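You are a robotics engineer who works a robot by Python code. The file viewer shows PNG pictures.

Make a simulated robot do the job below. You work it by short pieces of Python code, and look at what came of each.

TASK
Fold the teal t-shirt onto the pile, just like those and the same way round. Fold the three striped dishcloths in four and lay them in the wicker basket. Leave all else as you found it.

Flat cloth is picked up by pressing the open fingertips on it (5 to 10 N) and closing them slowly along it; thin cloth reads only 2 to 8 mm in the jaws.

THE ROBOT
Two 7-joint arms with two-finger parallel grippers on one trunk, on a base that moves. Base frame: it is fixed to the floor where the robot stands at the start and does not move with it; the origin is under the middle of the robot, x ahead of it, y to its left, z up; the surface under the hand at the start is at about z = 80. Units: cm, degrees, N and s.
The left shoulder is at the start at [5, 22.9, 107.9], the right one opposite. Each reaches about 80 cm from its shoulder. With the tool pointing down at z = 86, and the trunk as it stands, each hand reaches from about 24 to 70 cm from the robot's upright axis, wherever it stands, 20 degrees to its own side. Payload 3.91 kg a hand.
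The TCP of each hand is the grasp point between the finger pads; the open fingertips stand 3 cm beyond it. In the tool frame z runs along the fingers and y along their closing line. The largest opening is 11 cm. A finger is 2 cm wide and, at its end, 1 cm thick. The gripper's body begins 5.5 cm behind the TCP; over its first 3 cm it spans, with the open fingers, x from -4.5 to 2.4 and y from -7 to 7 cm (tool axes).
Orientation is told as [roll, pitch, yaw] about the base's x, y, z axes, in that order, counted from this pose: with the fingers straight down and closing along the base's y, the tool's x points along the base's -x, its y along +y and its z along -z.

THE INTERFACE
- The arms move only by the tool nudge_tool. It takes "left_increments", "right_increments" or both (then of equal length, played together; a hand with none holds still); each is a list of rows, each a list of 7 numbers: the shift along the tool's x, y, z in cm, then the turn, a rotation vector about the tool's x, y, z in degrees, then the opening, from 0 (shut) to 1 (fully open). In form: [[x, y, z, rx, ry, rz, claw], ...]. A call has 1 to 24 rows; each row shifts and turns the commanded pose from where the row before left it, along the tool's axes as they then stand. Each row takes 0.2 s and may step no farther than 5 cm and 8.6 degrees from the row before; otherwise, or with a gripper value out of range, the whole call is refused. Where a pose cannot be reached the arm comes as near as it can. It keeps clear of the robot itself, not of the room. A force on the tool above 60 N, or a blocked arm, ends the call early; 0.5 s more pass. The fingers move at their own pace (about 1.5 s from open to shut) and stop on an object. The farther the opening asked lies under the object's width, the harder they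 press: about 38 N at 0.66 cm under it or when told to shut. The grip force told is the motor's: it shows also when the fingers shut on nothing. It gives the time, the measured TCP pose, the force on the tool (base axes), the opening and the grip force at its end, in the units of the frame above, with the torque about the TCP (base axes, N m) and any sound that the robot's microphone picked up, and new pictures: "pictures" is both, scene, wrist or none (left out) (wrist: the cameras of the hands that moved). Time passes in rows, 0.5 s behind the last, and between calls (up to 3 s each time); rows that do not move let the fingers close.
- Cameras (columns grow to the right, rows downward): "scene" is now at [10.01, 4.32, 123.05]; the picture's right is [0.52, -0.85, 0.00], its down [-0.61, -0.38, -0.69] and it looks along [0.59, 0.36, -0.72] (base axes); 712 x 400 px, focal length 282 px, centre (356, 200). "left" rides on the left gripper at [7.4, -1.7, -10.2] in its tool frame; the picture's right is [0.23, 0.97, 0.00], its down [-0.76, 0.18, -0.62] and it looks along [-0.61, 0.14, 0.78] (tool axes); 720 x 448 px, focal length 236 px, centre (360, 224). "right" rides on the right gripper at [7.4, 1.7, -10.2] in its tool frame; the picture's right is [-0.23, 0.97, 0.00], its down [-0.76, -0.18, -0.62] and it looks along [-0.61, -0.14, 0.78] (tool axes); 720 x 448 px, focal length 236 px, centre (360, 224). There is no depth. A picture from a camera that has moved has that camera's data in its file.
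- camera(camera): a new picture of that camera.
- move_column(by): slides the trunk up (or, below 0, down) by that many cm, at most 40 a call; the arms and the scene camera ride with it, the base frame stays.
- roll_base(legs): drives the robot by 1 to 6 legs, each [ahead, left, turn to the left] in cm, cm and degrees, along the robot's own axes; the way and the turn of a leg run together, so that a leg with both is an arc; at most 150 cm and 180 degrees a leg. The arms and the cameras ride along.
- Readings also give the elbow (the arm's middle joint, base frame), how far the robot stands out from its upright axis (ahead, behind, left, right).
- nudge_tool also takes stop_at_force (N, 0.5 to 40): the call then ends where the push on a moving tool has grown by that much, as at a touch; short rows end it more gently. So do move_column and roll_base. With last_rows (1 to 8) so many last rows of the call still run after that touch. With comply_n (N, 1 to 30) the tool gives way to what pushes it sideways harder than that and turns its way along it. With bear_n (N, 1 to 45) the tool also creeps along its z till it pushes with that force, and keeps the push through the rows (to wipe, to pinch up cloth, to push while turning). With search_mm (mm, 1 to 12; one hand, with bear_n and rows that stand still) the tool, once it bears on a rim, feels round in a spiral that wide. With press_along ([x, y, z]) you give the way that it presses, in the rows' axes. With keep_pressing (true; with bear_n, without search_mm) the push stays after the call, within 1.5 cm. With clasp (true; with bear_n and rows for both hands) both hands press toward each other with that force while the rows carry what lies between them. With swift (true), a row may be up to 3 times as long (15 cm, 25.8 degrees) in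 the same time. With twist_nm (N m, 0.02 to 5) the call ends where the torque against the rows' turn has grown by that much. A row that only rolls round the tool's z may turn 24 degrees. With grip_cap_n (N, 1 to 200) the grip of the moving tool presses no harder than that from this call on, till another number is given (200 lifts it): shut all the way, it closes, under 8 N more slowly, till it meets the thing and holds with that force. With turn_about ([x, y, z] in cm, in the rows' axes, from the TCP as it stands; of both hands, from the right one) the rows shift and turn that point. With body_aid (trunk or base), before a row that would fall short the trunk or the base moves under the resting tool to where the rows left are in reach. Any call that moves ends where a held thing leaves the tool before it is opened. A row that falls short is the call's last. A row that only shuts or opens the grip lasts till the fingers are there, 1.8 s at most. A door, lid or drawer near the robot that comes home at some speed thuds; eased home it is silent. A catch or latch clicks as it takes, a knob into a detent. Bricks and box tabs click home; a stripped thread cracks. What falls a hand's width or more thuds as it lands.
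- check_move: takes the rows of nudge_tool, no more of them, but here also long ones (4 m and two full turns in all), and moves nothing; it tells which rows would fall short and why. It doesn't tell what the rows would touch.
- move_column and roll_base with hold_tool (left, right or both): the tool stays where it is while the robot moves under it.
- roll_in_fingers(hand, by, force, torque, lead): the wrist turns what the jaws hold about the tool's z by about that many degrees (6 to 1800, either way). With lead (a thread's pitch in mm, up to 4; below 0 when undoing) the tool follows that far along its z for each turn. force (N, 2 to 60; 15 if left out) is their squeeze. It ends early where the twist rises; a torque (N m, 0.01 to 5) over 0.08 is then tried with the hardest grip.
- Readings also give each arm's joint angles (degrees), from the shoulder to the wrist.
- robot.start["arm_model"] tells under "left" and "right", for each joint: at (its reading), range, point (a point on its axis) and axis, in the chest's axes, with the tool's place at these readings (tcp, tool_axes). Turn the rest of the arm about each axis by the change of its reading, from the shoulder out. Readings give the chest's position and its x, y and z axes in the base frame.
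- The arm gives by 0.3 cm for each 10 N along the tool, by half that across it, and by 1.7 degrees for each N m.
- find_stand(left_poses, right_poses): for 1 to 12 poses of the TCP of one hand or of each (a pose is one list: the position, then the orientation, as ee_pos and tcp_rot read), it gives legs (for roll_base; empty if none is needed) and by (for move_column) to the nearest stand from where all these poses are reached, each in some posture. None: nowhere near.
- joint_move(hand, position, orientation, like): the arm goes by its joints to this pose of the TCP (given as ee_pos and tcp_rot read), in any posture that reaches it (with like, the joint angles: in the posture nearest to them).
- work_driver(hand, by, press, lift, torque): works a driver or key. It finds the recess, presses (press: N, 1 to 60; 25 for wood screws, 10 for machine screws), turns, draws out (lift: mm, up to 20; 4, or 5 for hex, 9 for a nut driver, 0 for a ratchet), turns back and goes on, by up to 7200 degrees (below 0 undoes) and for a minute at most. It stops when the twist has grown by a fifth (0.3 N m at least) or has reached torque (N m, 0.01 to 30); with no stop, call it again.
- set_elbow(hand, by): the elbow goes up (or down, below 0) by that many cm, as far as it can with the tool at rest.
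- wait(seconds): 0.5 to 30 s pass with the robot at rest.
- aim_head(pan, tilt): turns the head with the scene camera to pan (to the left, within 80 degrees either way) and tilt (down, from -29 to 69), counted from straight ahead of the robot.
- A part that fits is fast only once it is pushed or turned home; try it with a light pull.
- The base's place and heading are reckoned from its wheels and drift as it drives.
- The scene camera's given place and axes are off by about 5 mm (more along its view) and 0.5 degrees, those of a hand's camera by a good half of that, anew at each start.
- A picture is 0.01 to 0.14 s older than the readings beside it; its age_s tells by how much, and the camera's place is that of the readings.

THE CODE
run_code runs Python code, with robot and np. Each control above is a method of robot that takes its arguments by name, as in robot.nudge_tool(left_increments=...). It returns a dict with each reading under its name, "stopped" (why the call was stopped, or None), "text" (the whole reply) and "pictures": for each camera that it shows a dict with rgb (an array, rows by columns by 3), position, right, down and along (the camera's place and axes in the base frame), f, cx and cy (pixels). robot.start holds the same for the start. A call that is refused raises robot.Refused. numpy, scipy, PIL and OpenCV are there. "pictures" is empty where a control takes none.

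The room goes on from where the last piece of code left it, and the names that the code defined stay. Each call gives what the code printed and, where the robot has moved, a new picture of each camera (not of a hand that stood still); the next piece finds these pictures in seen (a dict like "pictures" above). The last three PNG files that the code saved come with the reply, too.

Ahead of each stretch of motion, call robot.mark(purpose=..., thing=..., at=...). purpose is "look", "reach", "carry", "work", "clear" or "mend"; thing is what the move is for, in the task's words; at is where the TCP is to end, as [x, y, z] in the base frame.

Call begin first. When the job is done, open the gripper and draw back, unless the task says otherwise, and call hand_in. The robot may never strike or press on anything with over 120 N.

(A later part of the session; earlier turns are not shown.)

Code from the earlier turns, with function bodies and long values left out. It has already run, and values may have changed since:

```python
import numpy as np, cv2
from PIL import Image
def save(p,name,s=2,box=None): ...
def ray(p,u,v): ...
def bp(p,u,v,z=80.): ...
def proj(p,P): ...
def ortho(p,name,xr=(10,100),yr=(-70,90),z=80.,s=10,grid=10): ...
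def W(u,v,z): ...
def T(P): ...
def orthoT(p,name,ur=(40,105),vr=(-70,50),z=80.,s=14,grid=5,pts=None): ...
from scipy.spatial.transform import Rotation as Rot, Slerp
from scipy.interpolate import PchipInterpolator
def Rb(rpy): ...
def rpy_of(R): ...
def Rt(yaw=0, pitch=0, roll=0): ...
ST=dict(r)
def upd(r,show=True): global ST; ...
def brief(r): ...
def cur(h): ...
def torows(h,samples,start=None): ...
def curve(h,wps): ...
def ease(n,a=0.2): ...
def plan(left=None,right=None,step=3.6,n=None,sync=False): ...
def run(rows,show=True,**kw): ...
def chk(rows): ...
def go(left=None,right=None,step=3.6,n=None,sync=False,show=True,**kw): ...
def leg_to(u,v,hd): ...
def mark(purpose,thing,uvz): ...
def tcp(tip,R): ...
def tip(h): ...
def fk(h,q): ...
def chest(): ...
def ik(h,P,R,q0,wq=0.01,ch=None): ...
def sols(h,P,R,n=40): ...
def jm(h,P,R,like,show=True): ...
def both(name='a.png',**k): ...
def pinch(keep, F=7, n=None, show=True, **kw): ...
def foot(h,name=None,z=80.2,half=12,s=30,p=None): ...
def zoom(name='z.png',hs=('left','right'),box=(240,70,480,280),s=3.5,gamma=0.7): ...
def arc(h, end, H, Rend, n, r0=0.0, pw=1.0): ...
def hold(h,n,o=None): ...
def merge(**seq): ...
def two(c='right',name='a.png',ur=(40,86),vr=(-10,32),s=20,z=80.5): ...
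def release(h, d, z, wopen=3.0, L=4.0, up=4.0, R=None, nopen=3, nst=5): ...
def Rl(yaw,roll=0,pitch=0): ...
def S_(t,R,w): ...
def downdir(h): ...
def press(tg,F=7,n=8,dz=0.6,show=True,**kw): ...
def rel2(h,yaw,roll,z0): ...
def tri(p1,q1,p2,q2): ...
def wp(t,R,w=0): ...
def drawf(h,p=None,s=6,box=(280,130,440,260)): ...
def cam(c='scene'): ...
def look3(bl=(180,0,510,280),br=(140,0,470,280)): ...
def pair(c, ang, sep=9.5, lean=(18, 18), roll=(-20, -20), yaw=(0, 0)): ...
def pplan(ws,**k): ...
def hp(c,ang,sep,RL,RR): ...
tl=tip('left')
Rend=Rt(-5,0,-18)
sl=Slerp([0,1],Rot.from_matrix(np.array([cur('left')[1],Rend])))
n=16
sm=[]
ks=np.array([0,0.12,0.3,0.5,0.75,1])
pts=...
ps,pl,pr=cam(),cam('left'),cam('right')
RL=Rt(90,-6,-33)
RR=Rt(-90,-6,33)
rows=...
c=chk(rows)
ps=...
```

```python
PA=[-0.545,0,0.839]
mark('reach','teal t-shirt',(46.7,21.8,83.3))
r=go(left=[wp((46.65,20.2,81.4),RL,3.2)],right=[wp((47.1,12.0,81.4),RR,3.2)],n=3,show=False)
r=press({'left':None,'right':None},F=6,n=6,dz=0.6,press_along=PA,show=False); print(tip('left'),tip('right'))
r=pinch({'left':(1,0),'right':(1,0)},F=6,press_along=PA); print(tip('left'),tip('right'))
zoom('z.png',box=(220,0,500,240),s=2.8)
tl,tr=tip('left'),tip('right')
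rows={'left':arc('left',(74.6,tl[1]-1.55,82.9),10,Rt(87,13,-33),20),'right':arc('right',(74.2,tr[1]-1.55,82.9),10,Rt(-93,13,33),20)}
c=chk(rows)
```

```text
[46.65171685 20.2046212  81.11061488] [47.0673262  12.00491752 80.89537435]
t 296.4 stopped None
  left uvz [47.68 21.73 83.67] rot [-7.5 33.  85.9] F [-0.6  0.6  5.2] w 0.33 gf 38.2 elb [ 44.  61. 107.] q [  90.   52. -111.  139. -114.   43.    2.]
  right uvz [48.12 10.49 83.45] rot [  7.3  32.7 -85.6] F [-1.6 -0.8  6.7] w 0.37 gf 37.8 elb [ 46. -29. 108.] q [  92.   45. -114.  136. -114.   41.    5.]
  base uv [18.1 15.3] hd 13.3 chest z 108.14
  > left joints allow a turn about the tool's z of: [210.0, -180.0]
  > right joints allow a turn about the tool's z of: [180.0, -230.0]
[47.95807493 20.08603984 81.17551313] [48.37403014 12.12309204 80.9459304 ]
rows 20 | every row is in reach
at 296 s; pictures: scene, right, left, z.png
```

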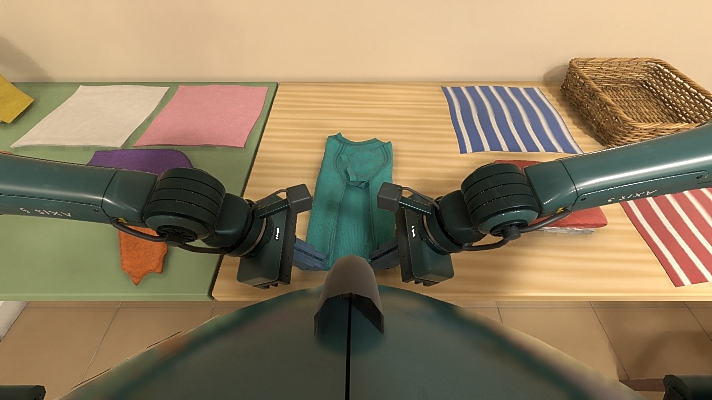

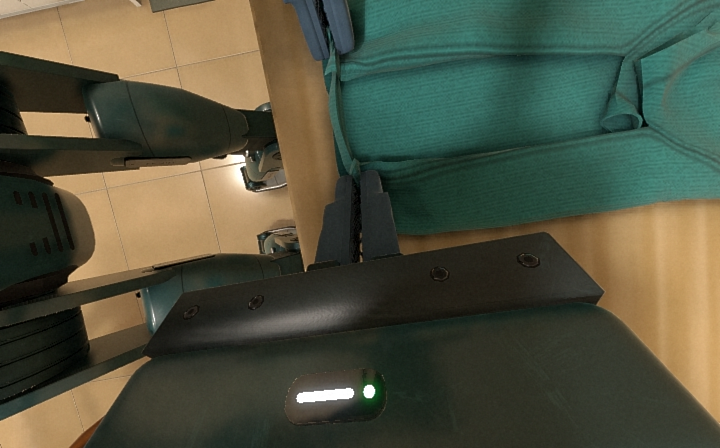

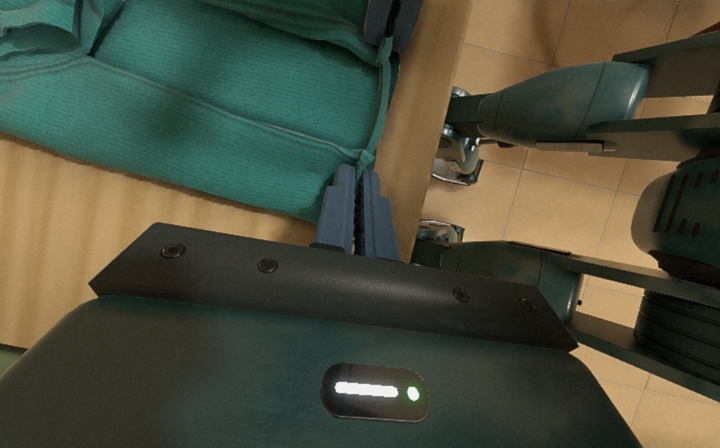

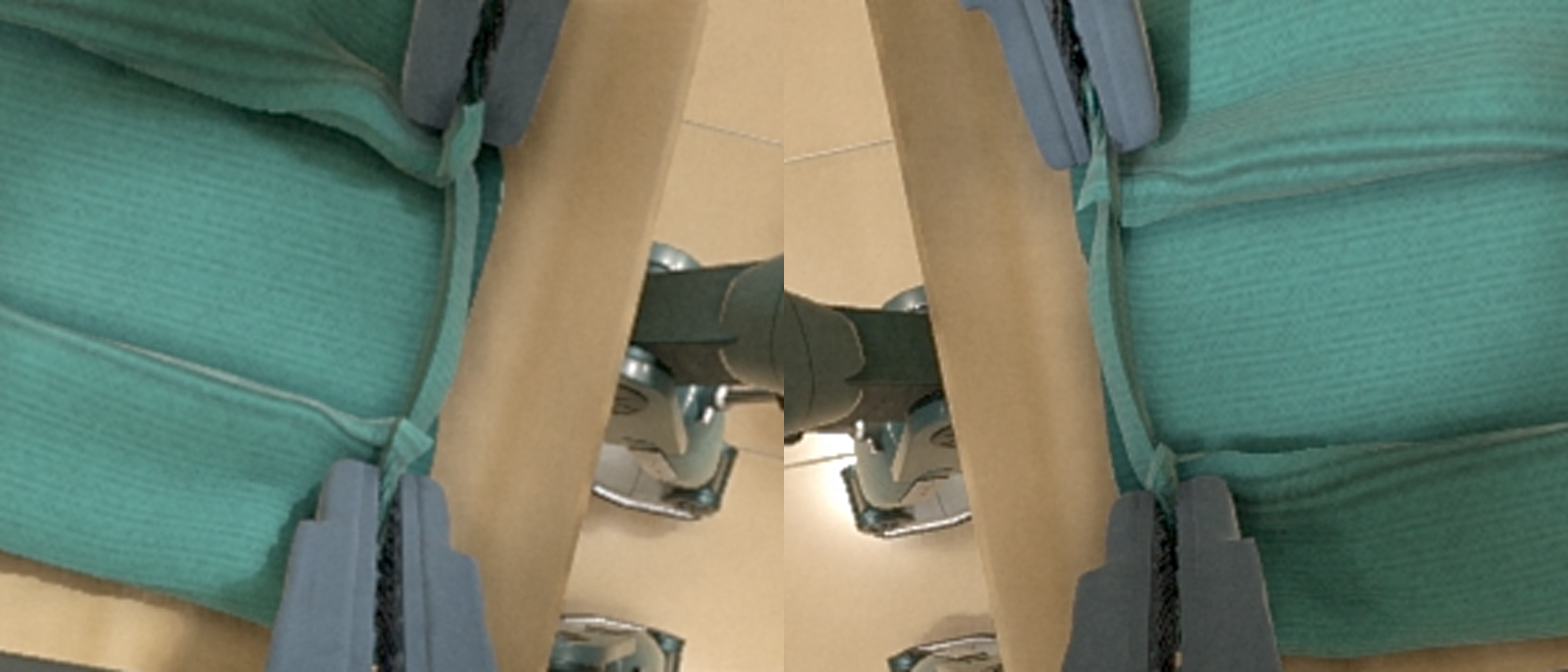

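```python
mark('work','teal t-shirt',(74.6,20,85.5)); r=run({h:v[:9] for h,v in rows.items()}); print(tip('left'),tip('right'))
save(cam(),'s.png',6,(270,90,440,280)); zoom('z.png',box=(220,0,500,240),s=2.8)
```

```text
t 298.6 stopped None
  left uvz [59.12 21.08 93.98] rot [ 1.9 33.2 89.6] F [ 0.  -0.4 -0.1] w 0.3 gf 37.5 elb [ 46.  58. 112.] q [ 99.  45. -98. 112. -68.  57. -29.]
  right uvz [59.25  9.81 93.88] rot [ -3.7  32.7 -92.8] F [-0.2  0.4 -0.6] w 0.33 gf 38.0 elb [ 46. -27. 112.] q [ 101.   42. -100.  111.  -66.   56.  -27.]
  base uv [18.1 15.3] hd 13.3 chest z 108.15
  > left joints allow a turn about the tool's z of: [140.0, -240.0]
  > right joints allow a turn about the tool's z of: [240.0, -150.0]
[59.0059349  19.44358904 91.47108718] [59.13817867 11.43168723 91.36072974]
at 299 s; pictures: scene, right, left, s.png, z.png
```

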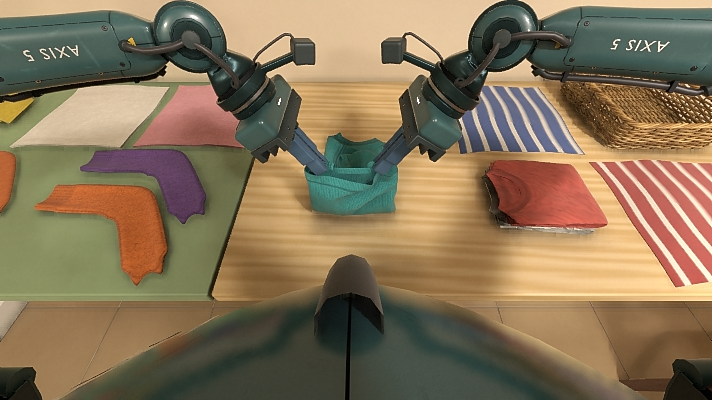

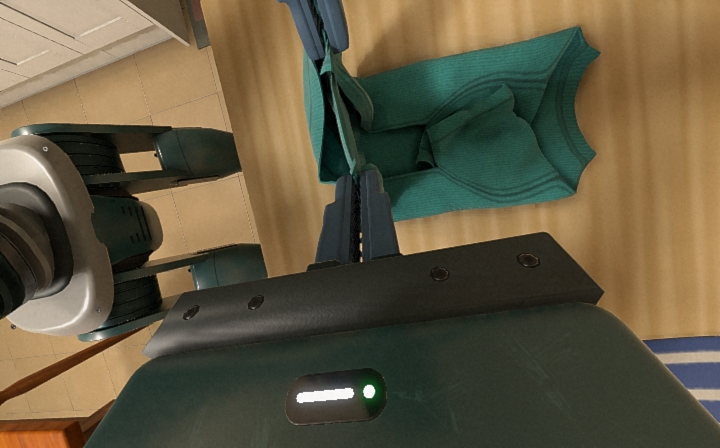

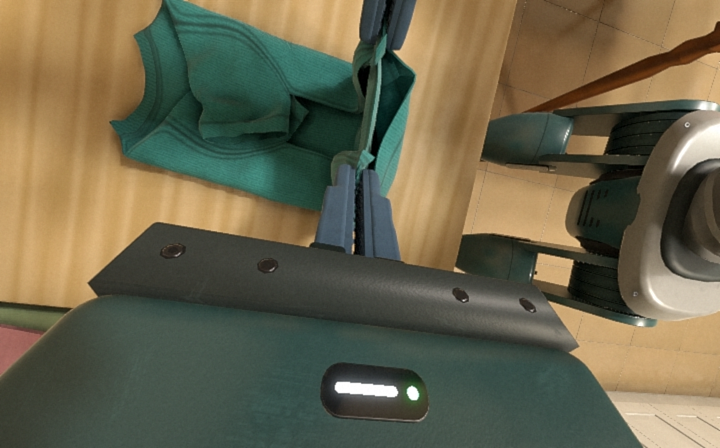

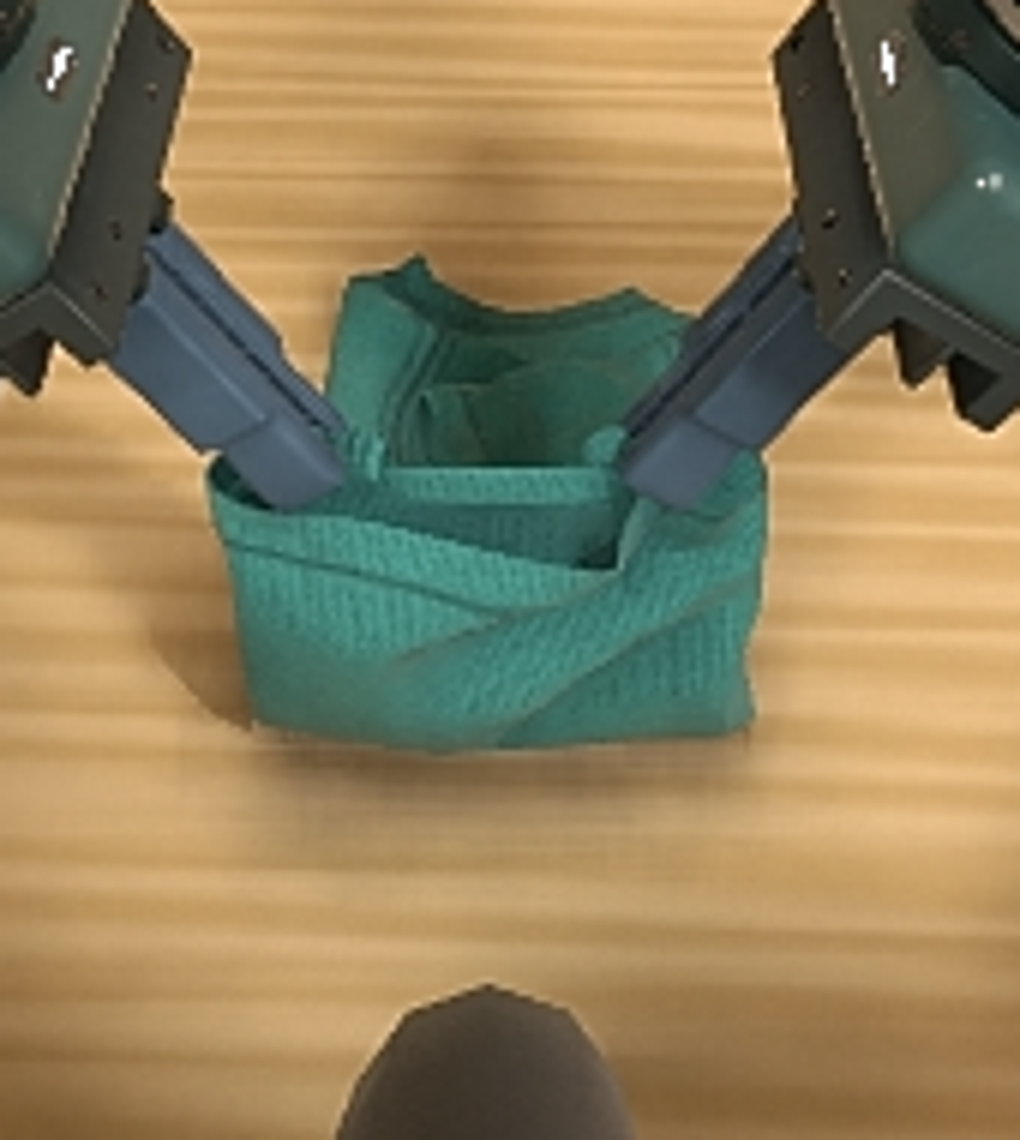

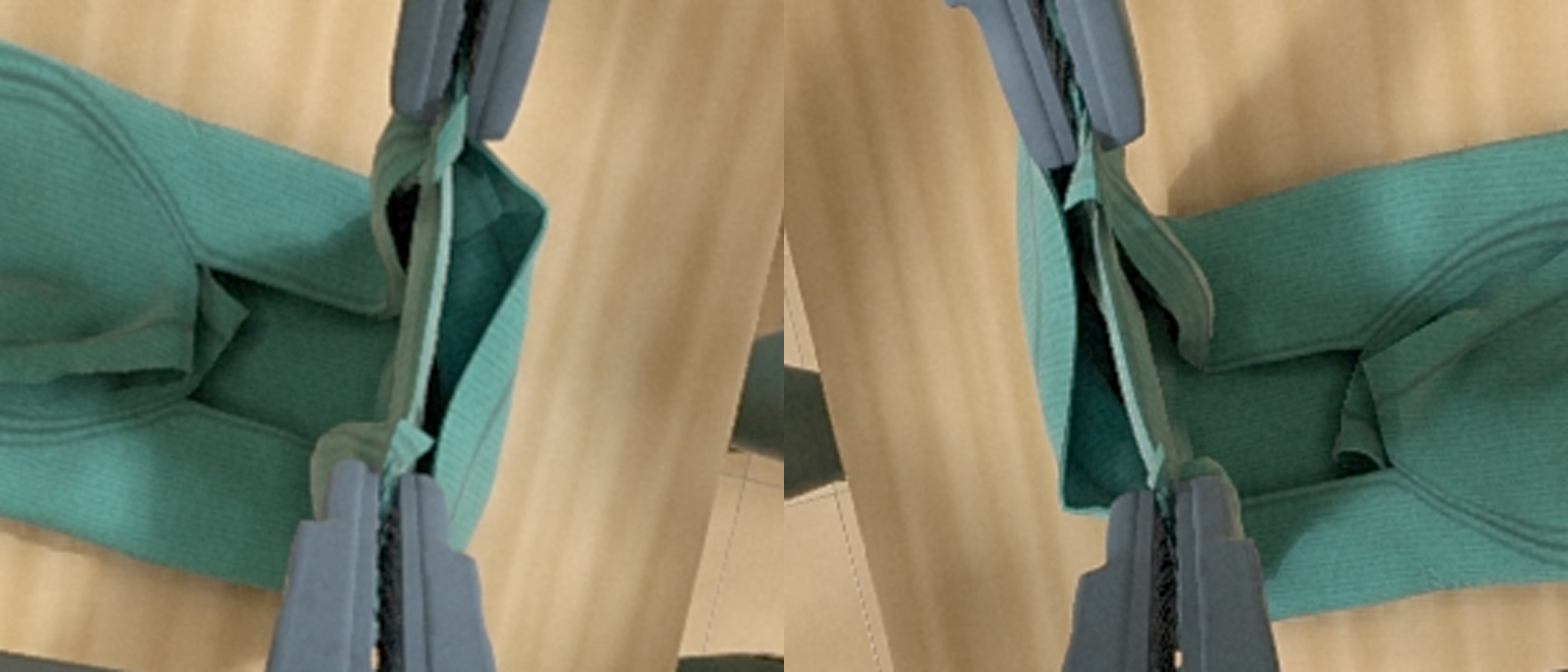

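```python
r=run({h:v[9:] for h,v in rows.items()}); print(tip('left'),tip('right'))
ps=cam(); save(ps,'s.png',8,(290,105,420,225)); zoom('z.png',box=(160,0,560,240),s=2.0)
Image.fromarray(np.hstack([orthoT(p,None,ur=(56,84),vr=(2,28),s=20,z=81.8,grid=2) for p in(ps,cam('left'),cam('right'))])).save('o.png')
```

```text
t 301.4 stopped None
  left uvz [75.22 20.14 85.03] rot [13.5 32.7 94.7] F [ 0.2 -0.1 -0.4] w 0.3 gf 38.2 elb [ 53.  45. 105.] q [ 84.  18. -94.  51. -56.  75. -62.]
  right uvz [74.81  8.8  85.07] rot [ -17.1   30.9 -101.7] F [-0.1  0.4 -0.4] w 0.33 gf 38.0 elb [ 52. -16. 105.] q [ 85.  19. -97.  52. -53.  74. -58.]
  base uv [18.1 15.3] hd 13.3 chest z 108.13
  > left joints allow a turn about the tool's z of: [110.0, -250.0]
  > right joints allow a turn about the tool's z of: [250.0, -120.0]
[74.64812332 18.51363487 82.57522068] [74.24665102 10.42366696 82.60960267]
at 302 s; pictures: scene, right, left, s.png, z.png, o.png
```

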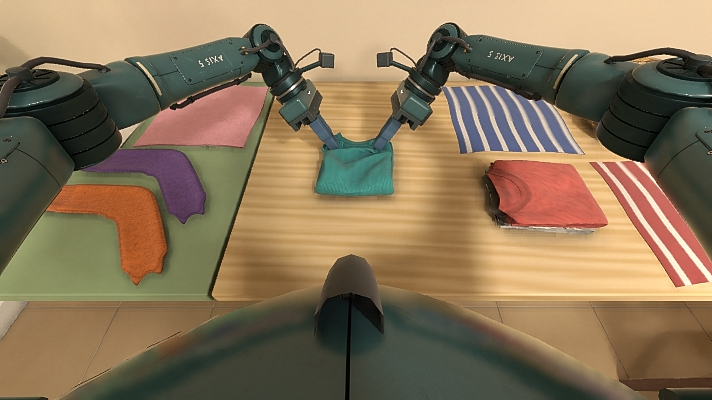

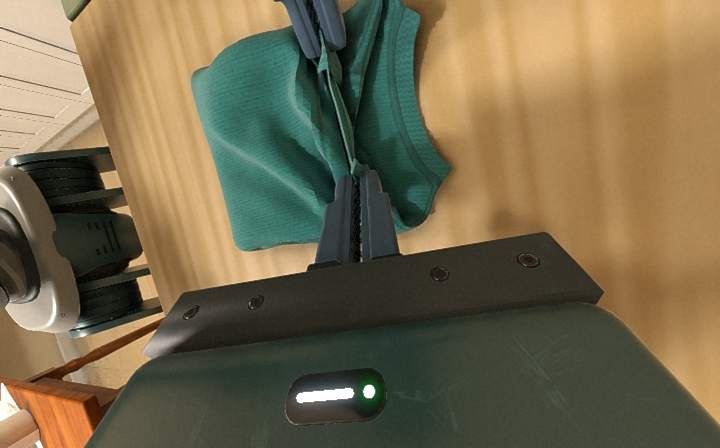

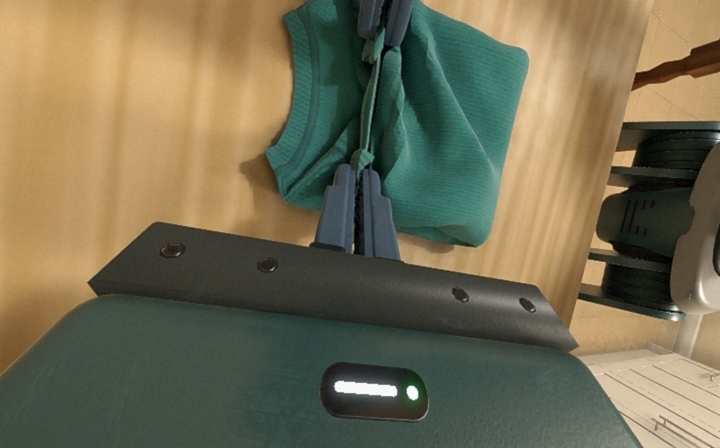

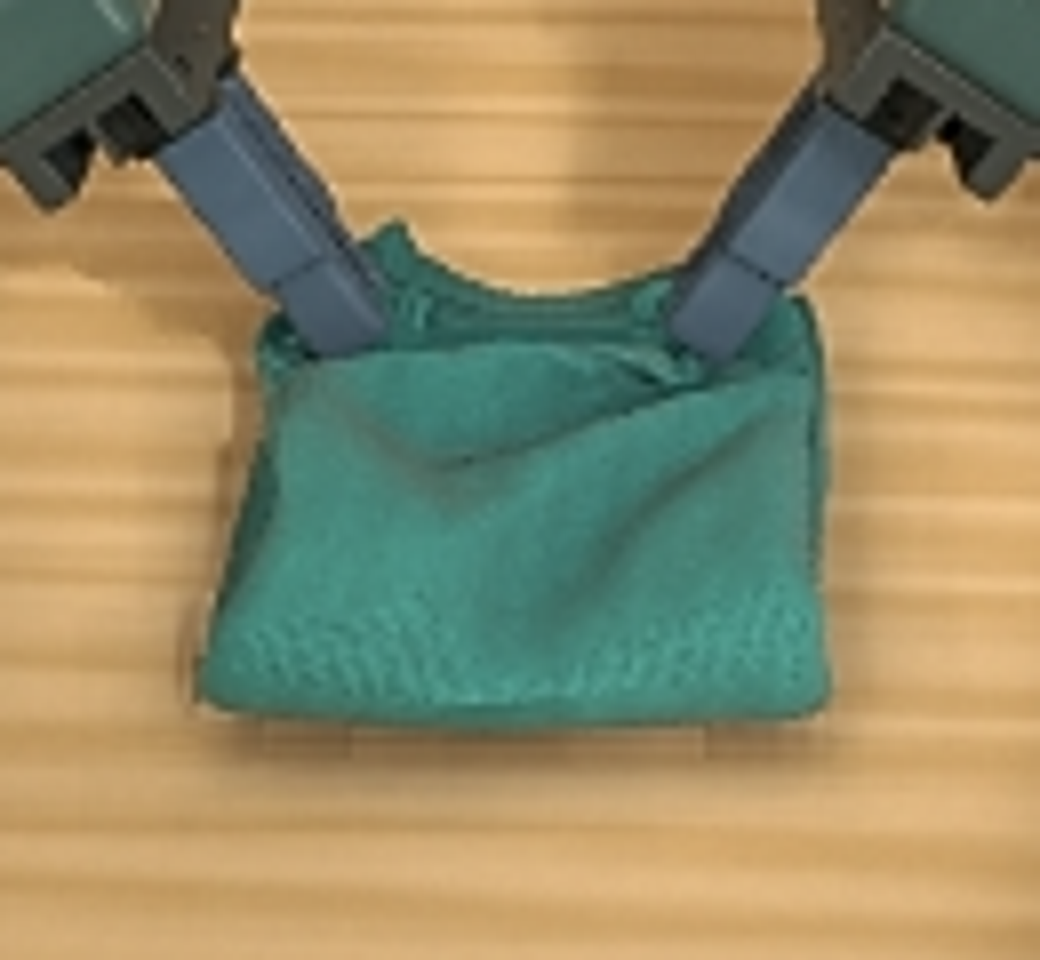

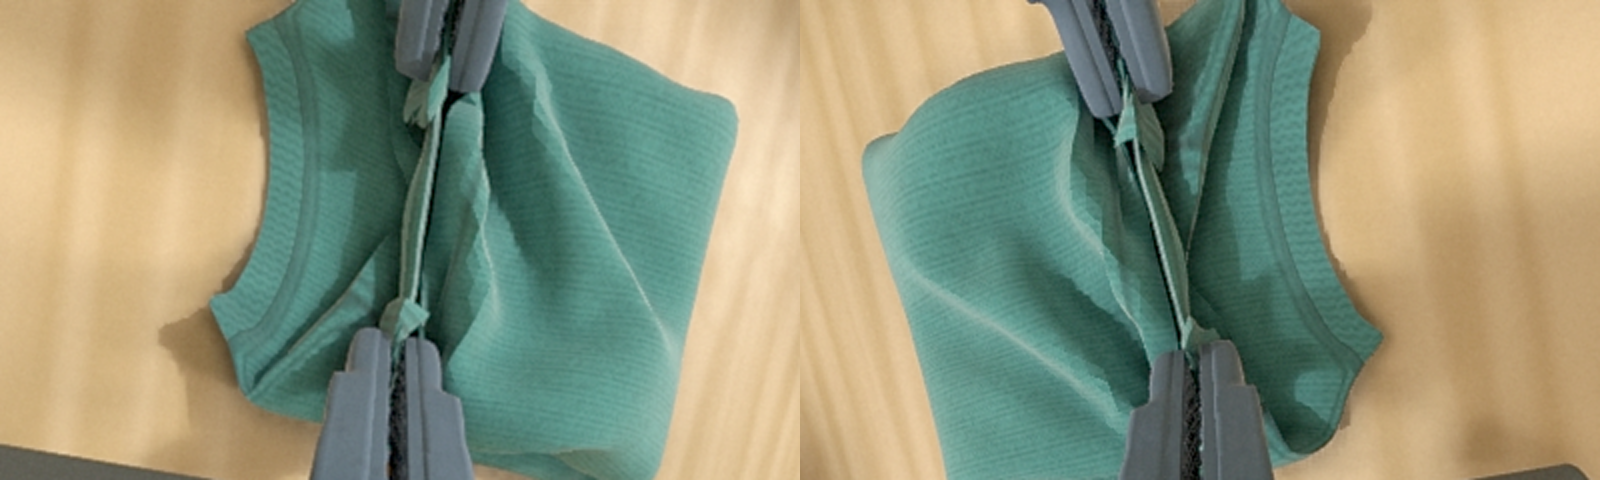

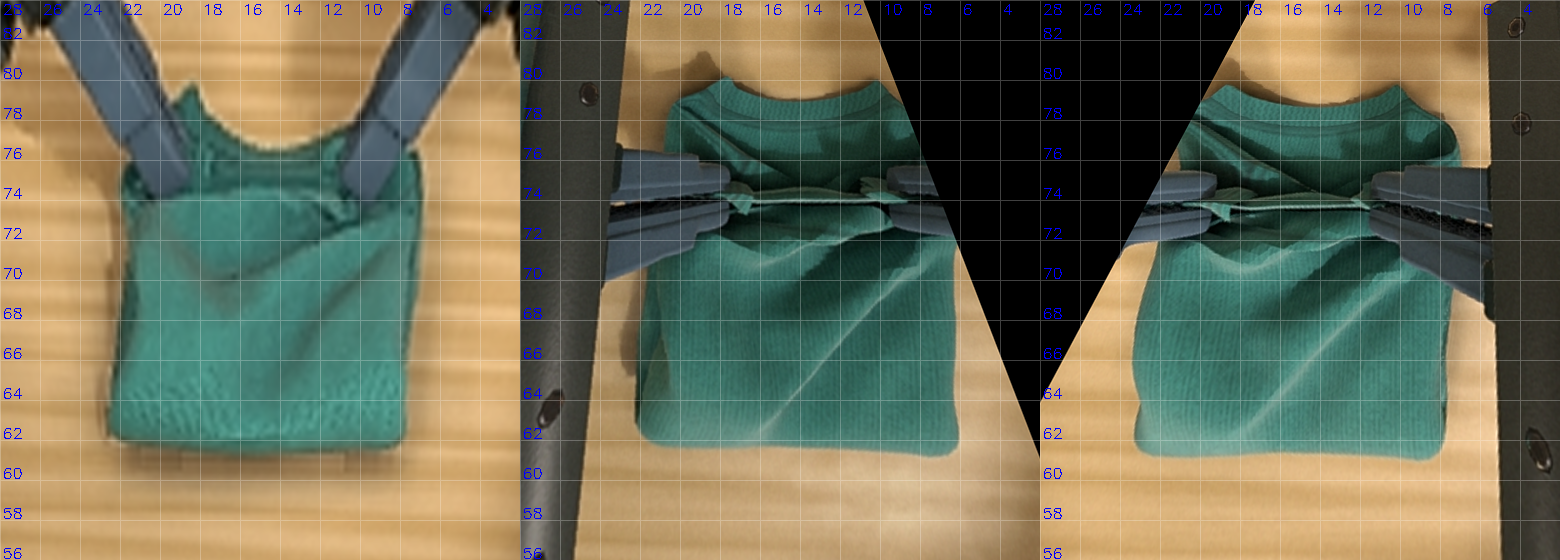

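```python
def rel3(h,yaw,roll,z0,e=0.6):
    t=tip(h); sm=[]
    for du,dz,p,w in((e,0,13,0),(e+0.4,0,9,1.2),(e+0.8,0.05,5,2.0),(e+1.2,0.05,1,2.8),(e+2.0,-0.1,-2,2.8),(e+2.8,-0.2,-4,2.8),(e+3.6,-0.25,-5,2.8),(e+4.3,0.1,-6,2.8),(e+4.5,1.3,-6,3.2),(e+3.8,2.8,-4,3.8),(e+2.6,3.8,-2,4.2)):
        sm.append(S_((t[0]+du,t[1]-0.03*du,z0+dz),Rt(yaw,p,roll),w))
    return torows(h,sm)
rows={'left':rel3('left',87,-33,82.65),'right':rel3('right',-93,33,82.65)}
c=chk(rows)
if 'every row' in c['text']:
    mark('clear','teal t-shirt',(77.3,20,89)); r=run(rows)
    ps=cam(); save(ps,'s.png',8,(290,105,420,225)); zoom('z.png',box=(160,0,560,240),s=2.0)
    Image.fromarray(np.hstack([orthoT(p,None,ur=(56,84),vr=(2,28),s=20,z=81.5,grid=2) for p in(ps,cam('left'),cam('right'))])).save('o.png')
```

```text
rows 11 | every row is in reach
t 304.4 stopped None
  left uvz [77.81 20.17 89.01] rot [-4.3 32.8 85.3] F [0.2 0.1 0.2] w 4.22 gf 0.0 elb [ 53.  48. 108.] q [ 89.  22. -95.  60. -62.  64. -62.]
  right uvz [77.43  8.64 88.93] rot [  0.2  32.9 -92.4] F [ 0.2  0.6 -0.3] w 4.22 gf 0.0 elb [ 52. -18. 108.] q [ 89.  23. -96.  61. -60.  64. -58.]
  base uv [18.1 15.3] hd 13.3 chest z 108.36
  > left joints allow a turn about the tool's z of: [110.0, -260.0]
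  > right joints allow a turn about the tool's z of: [250.0, -110.0]
at 304 s; pictures: scene, right, left, s.png, z.png, o.png
```

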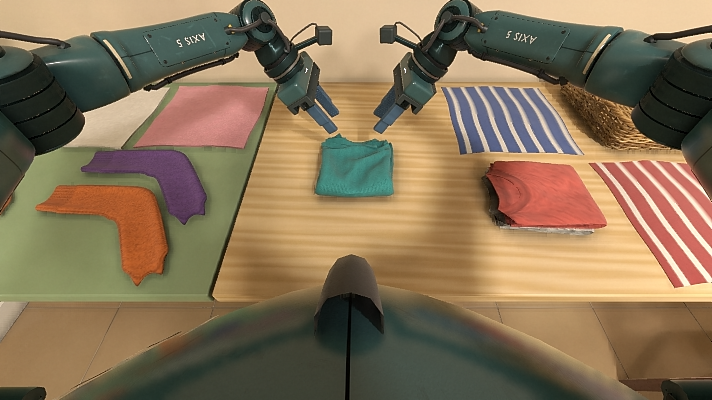

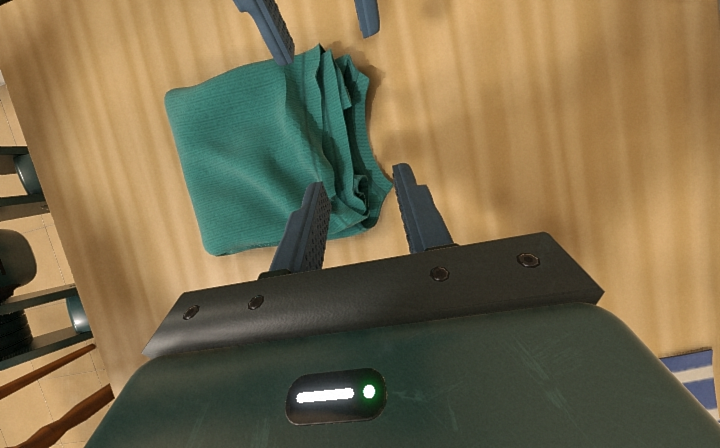

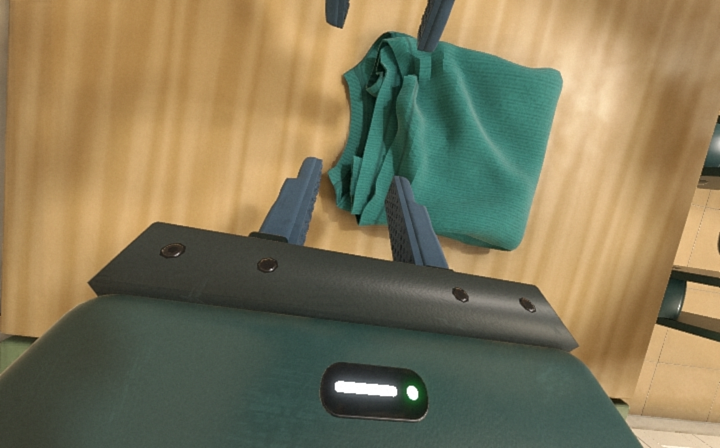

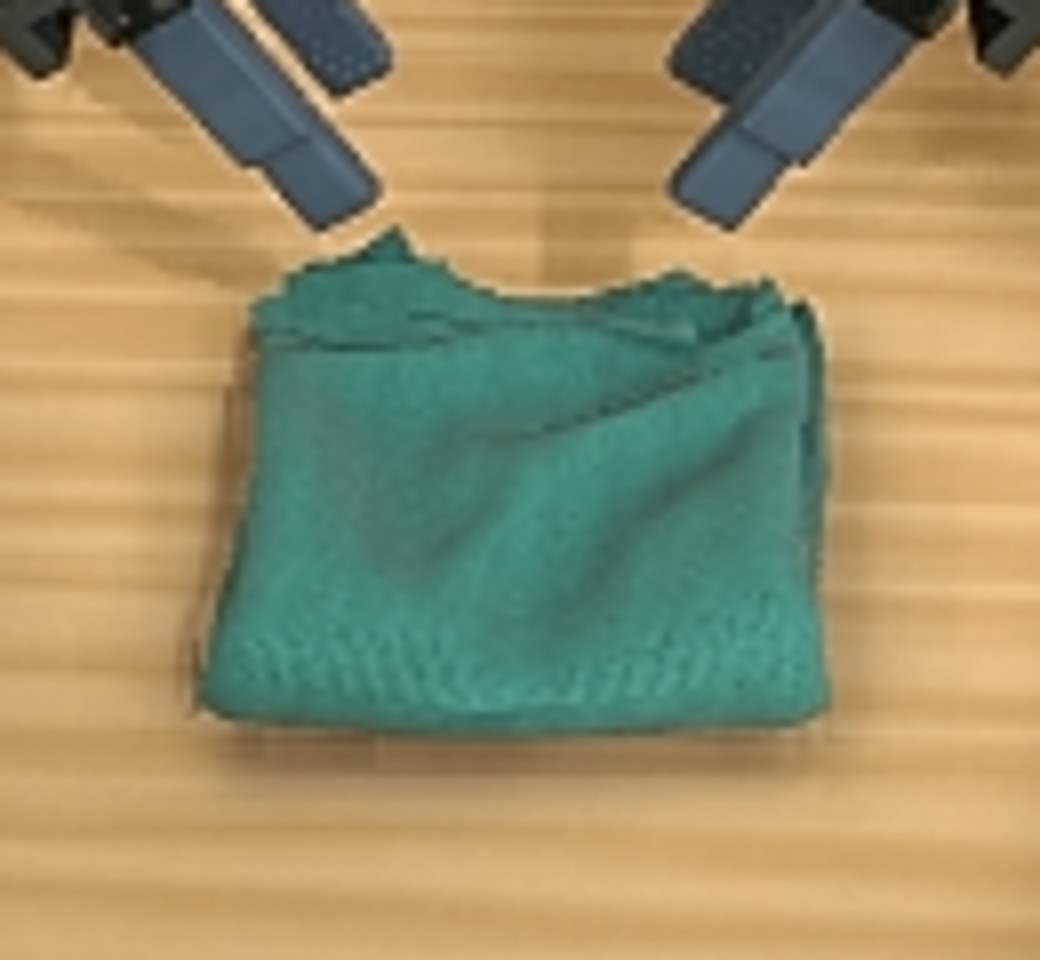

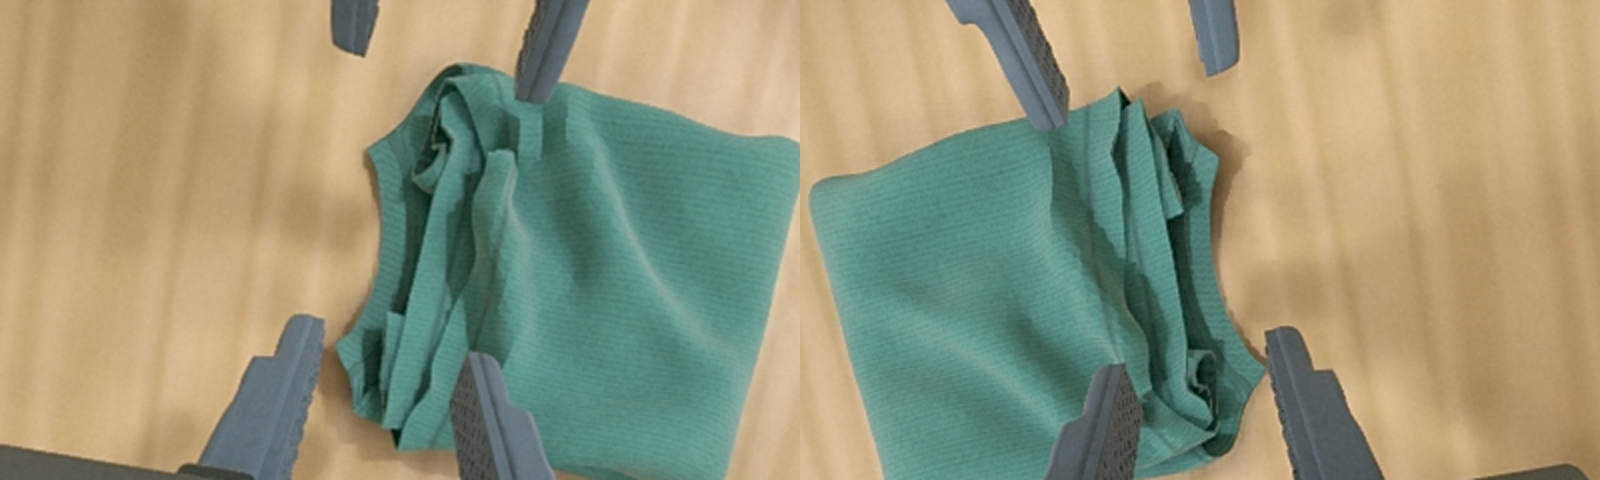

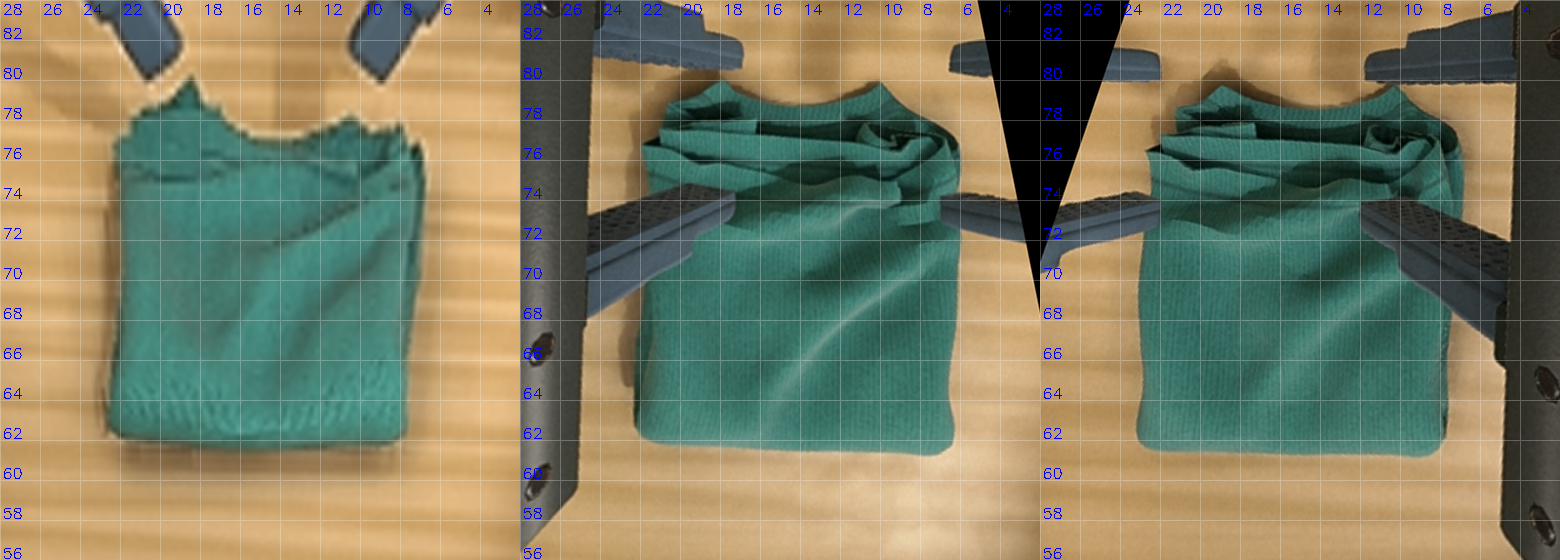

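```python
mark('reach','teal t-shirt',(77,20.5,84))
r=upd(robot.roll_base(legs=[leg_to(21.2,15.2,14)],hold_tool='both'))
RL=Rt(88,13,-27); RR=Rt(-92,13,28)
rows=plan(left=[wp((76.6,19.0,83.2),RL,7.6)],right=[wp((76.5,10.2,83.2),RR,7.6)],n=5)
c=chk(rows)
if 'every row' in c['text']:
    r=run(rows); both('f.png',z=81,half=10,s=36); zoom('z.png',box=(160,0,560,240),s=2.0)
    pl,pr,ps=cam('left'),cam('right'),cam()
```

```text
t 306.0 stopped None
  left uvz [77.79 20.1  88.95] rot [-4.2 32.9 85.5] F [0.6 0.2 0.4] w 4.22 gf 0.3 elb [ 55.  50. 108.] q [ 90.  26. -96.  71. -64.  61. -56.]
  right uvz [77.43  8.61 88.92] rot [  0.3  33.  -92.7] F [ 0.4  0.3 -0.3] w 4.22 gf 0.0 elb [ 54. -21. 109.] q [ 92.  29. -99.  74. -61.  59. -52.]
  base uv [21.1 15. ] hd 14.6 chest z 108.21
rows 5 | every row is in reach
t 307.5 stopped None
  left uvz [77.16 20.32 85.82] rot [13.4 26.7 94.4] F [ 0.3 -0.3 -0.6] w 7.58 gf 0.0 elb [ 56.  45. 106.] q [ 87.  17. -97.  54. -58.  76. -57.]
  right uvz [77.1   8.77 85.84] rot [-15.5  26.6 -98.9] F [-0.1  0.8 -0.7] w 7.58 gf 0.1 elb [ 56. -16. 107.] q [  88.   20. -100.   57.  -55.   75.  -55.]
  base uv [21.1 15. ] hd 14.6 chest z 108.21
  > left joints allow a turn about the tool's z of: [110.0, -250.0]
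  > right joints allow a turn about the tool's z of: [240.0, -120.0]
at 307 s; pictures: scene, right, left, f.png, z.png
```

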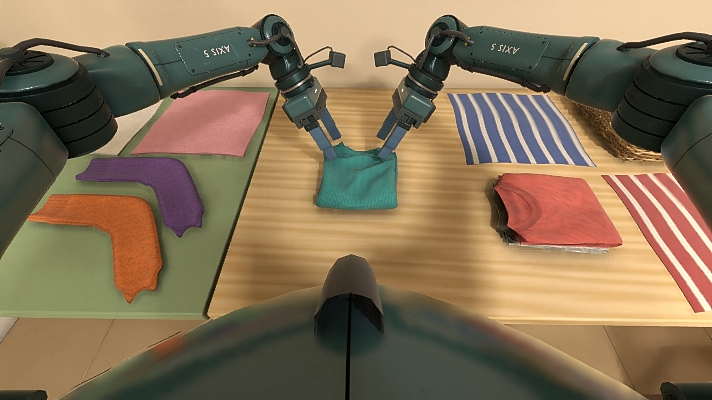

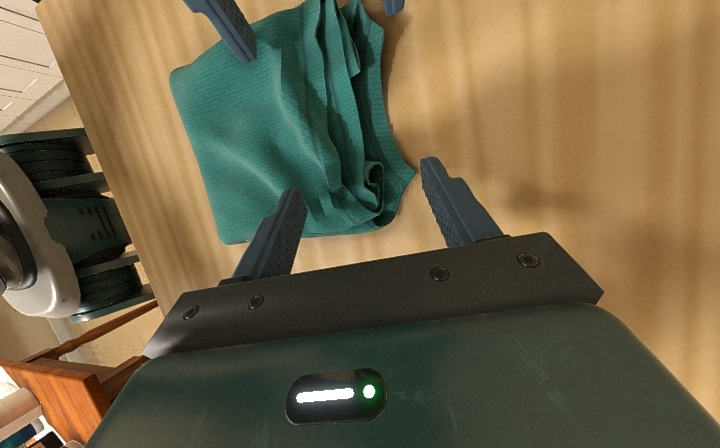

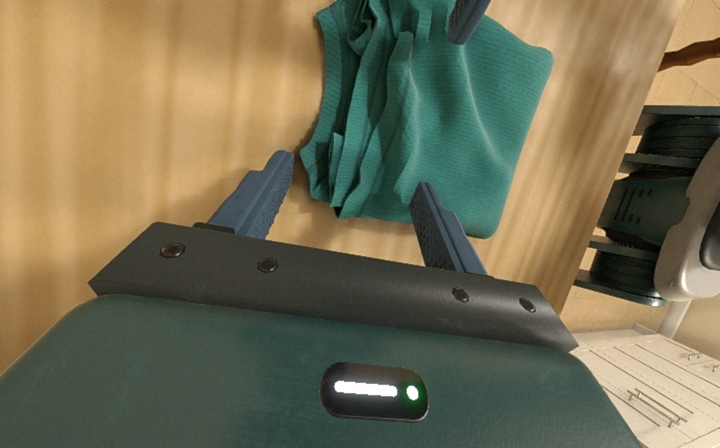

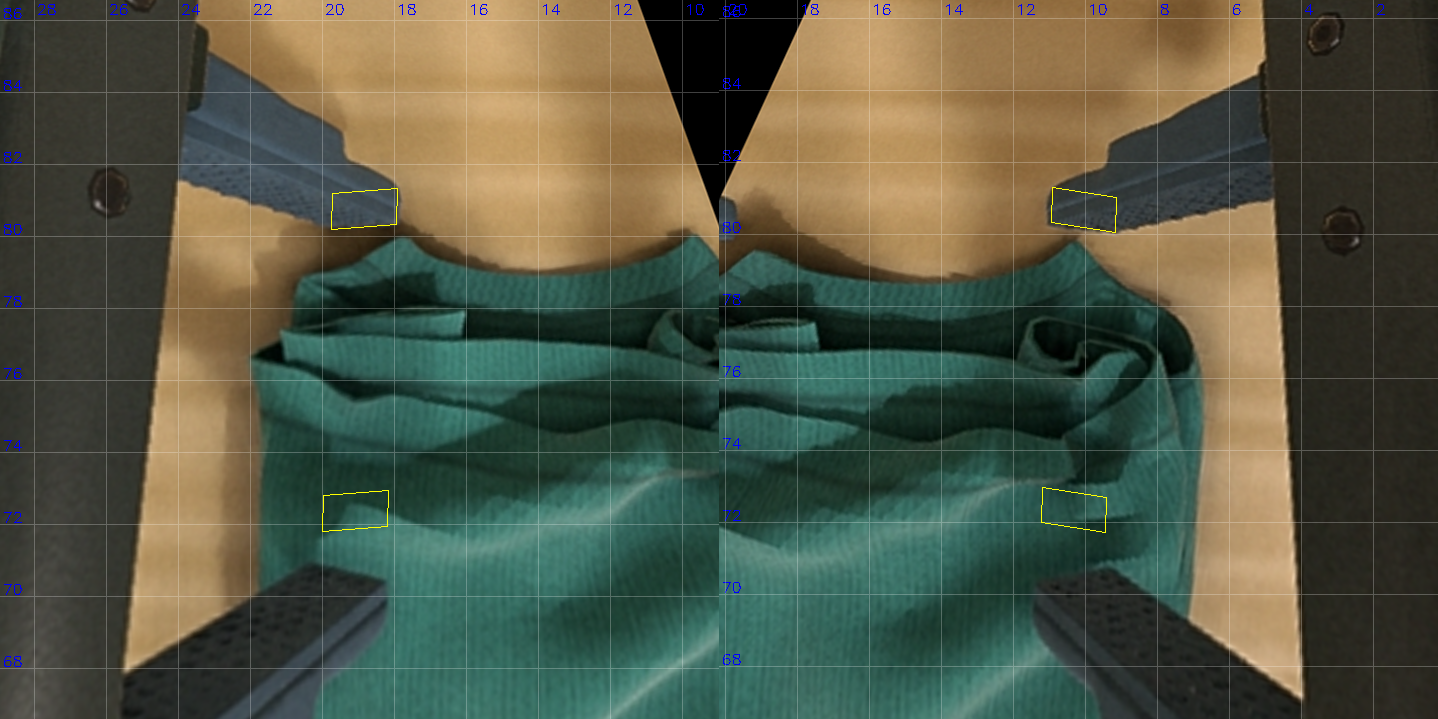

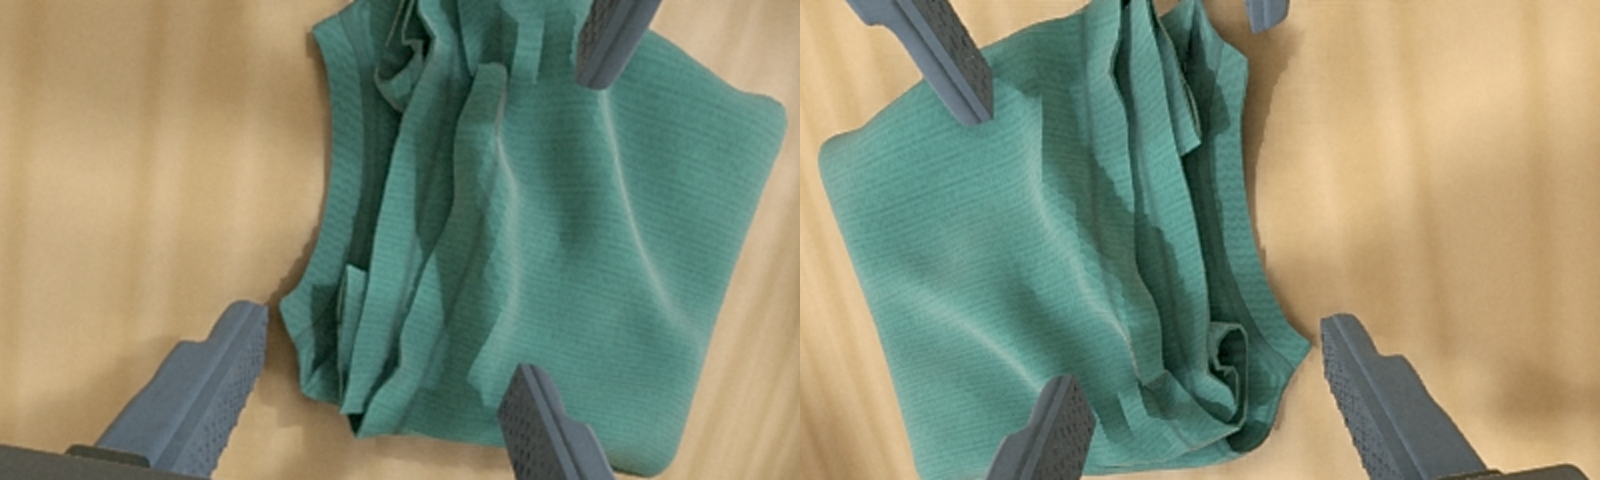

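```python
def corners(R,w):
    # offsets from the tip middle, in (u,v,z): for each finger, inner pair and outer pair
    f=lambda x,y:T(R@np.array([x,y,0.]))
    F=[np.array([f(x,sg*y) for y in(w/2,w/2+1) for x in(-1,1)]) for sg in(1,-1)]
    return F
def AB(R,w,d):
    F=corners(R,w); d=np.array([d[0],d[1],0.]); F.sort(key=lambda c:-(c.mean(0)@d)); return F  # A lies along d
def stand(R,w,d,zA,Aat=None,Bat=None):
    A,B=AB(R,w,d)
    xy=np.array(Aat)-A[:2].mean(0)[:2] if Aat is not None else np.array(Bat)-B[:2].mean(0)[:2]
    return np.array([xy[0],xy[1],zA-A[:,2].min()])
G={'left':dict(yaw=88,roll=-27,A=(80.55,18.85),z=79.95),'right':dict(yaw=-92,roll=28,A=(80.35,10.1),z=80.0)}
mark('reach','teal t-shirt',(76,20.3,84))
rows={}
for h,g in G.items():
    R=Rt(g['yaw'],13,g['roll'])
    rows[h]=torows(h,[S_(stand(R,w,(1,0),g['z']+dz,Aat=g['A']),R,w) for w,dz in((7.6,1.2),(7.6,0.6),(7.6,0.25),(7.2,0.15),(6.8,0.12),(6.4,0.1),(6.4,0.1))])
r=run(rows); print(tip('left'),tip('right'))
r=press({'left':None,'right':None},F=6,n=5,dz=0.2,press_along=list(map(float,downdir('left'))),show=True)
for h in G:
    A,B=AB(cur(h)[1],ST[h+'_gripper_width'],(1,0)); print(h,'A low',(tip(h)+A)[:,2].min().round(2),'B low',(tip(h)+B)[:,2].min().round(2),'Binner',(tip(h)+B)[:2].mean(0).round(2),downdir(h))
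zoom('z.png',box=(160,0,560,240),s=2.0)
```

```text
t 309.3 stopped None
  left uvz [78.   20.42 84.05] rot [13.7 26.6 94.5] F [-2.   0.1  2.2] w 6.33 gf 0.0 elb [ 56.  44. 105.] q [ 85.  14. -97.  49. -58.  77. -60.]
  right uvz [77.82  8.86 84.14] rot [-16.   26.6 -99.1] F [-0.5  0.5 -0.7] w 6.36 gf 0.2 elb [ 56. -15. 106.] q [  86.   17. -100.   52.  -55.   75.  -57.]
  base uv [21.1 15. ] hd 14.6 chest z 108.22
  > left joints allow a turn about the tool's z of: [110.0, -250.0]
  > right joints allow a turn about the tool's z of: [240.0, -120.0]
[77.39032825 19.0607007  81.44385571] [77.2118116  10.26147132 81.56145135]
t 310.5 stopped None
  left uvz [78.01 20.42 84.02] rot [13.4 26.6 94.4] F [-4.1  2.4  6.1] w 6.29 gf 0.0 elb [ 56.  44. 105.] q [ 85.  14. -97.  49. -58.  77. -61.]
  right uvz [77.75  8.85 84.06] rot [-14.8  27.  -98.8] F [ 0.5 -0.2  7.2] w 6.36 gf 0.1 elb [ 56. -15. 106.] q [  86.   18. -100.   53.  -55.   74.  -57.]
  base uv [21.1 15. ] hd 14.6 chest z 108.23
  > left joints allow a turn about the tool's z of: [110.0, -250.0]
  > right joints allow a turn about the tool's z of: [250.0, -120.0]
left A low 80.1 B low 81.61 Binner [74.34 19.15 82.06] [-0.4477590878387698, -0.20721836978794184, 0.8698116729960693]
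right A low 80.07 B low 81.75 Binner [74.1  10.38 82.2 ] [-0.45399049973954664, 0.22760383689703179, 0.8614459469844786]
at 311 s; pictures: scene, right, left, z.png
```

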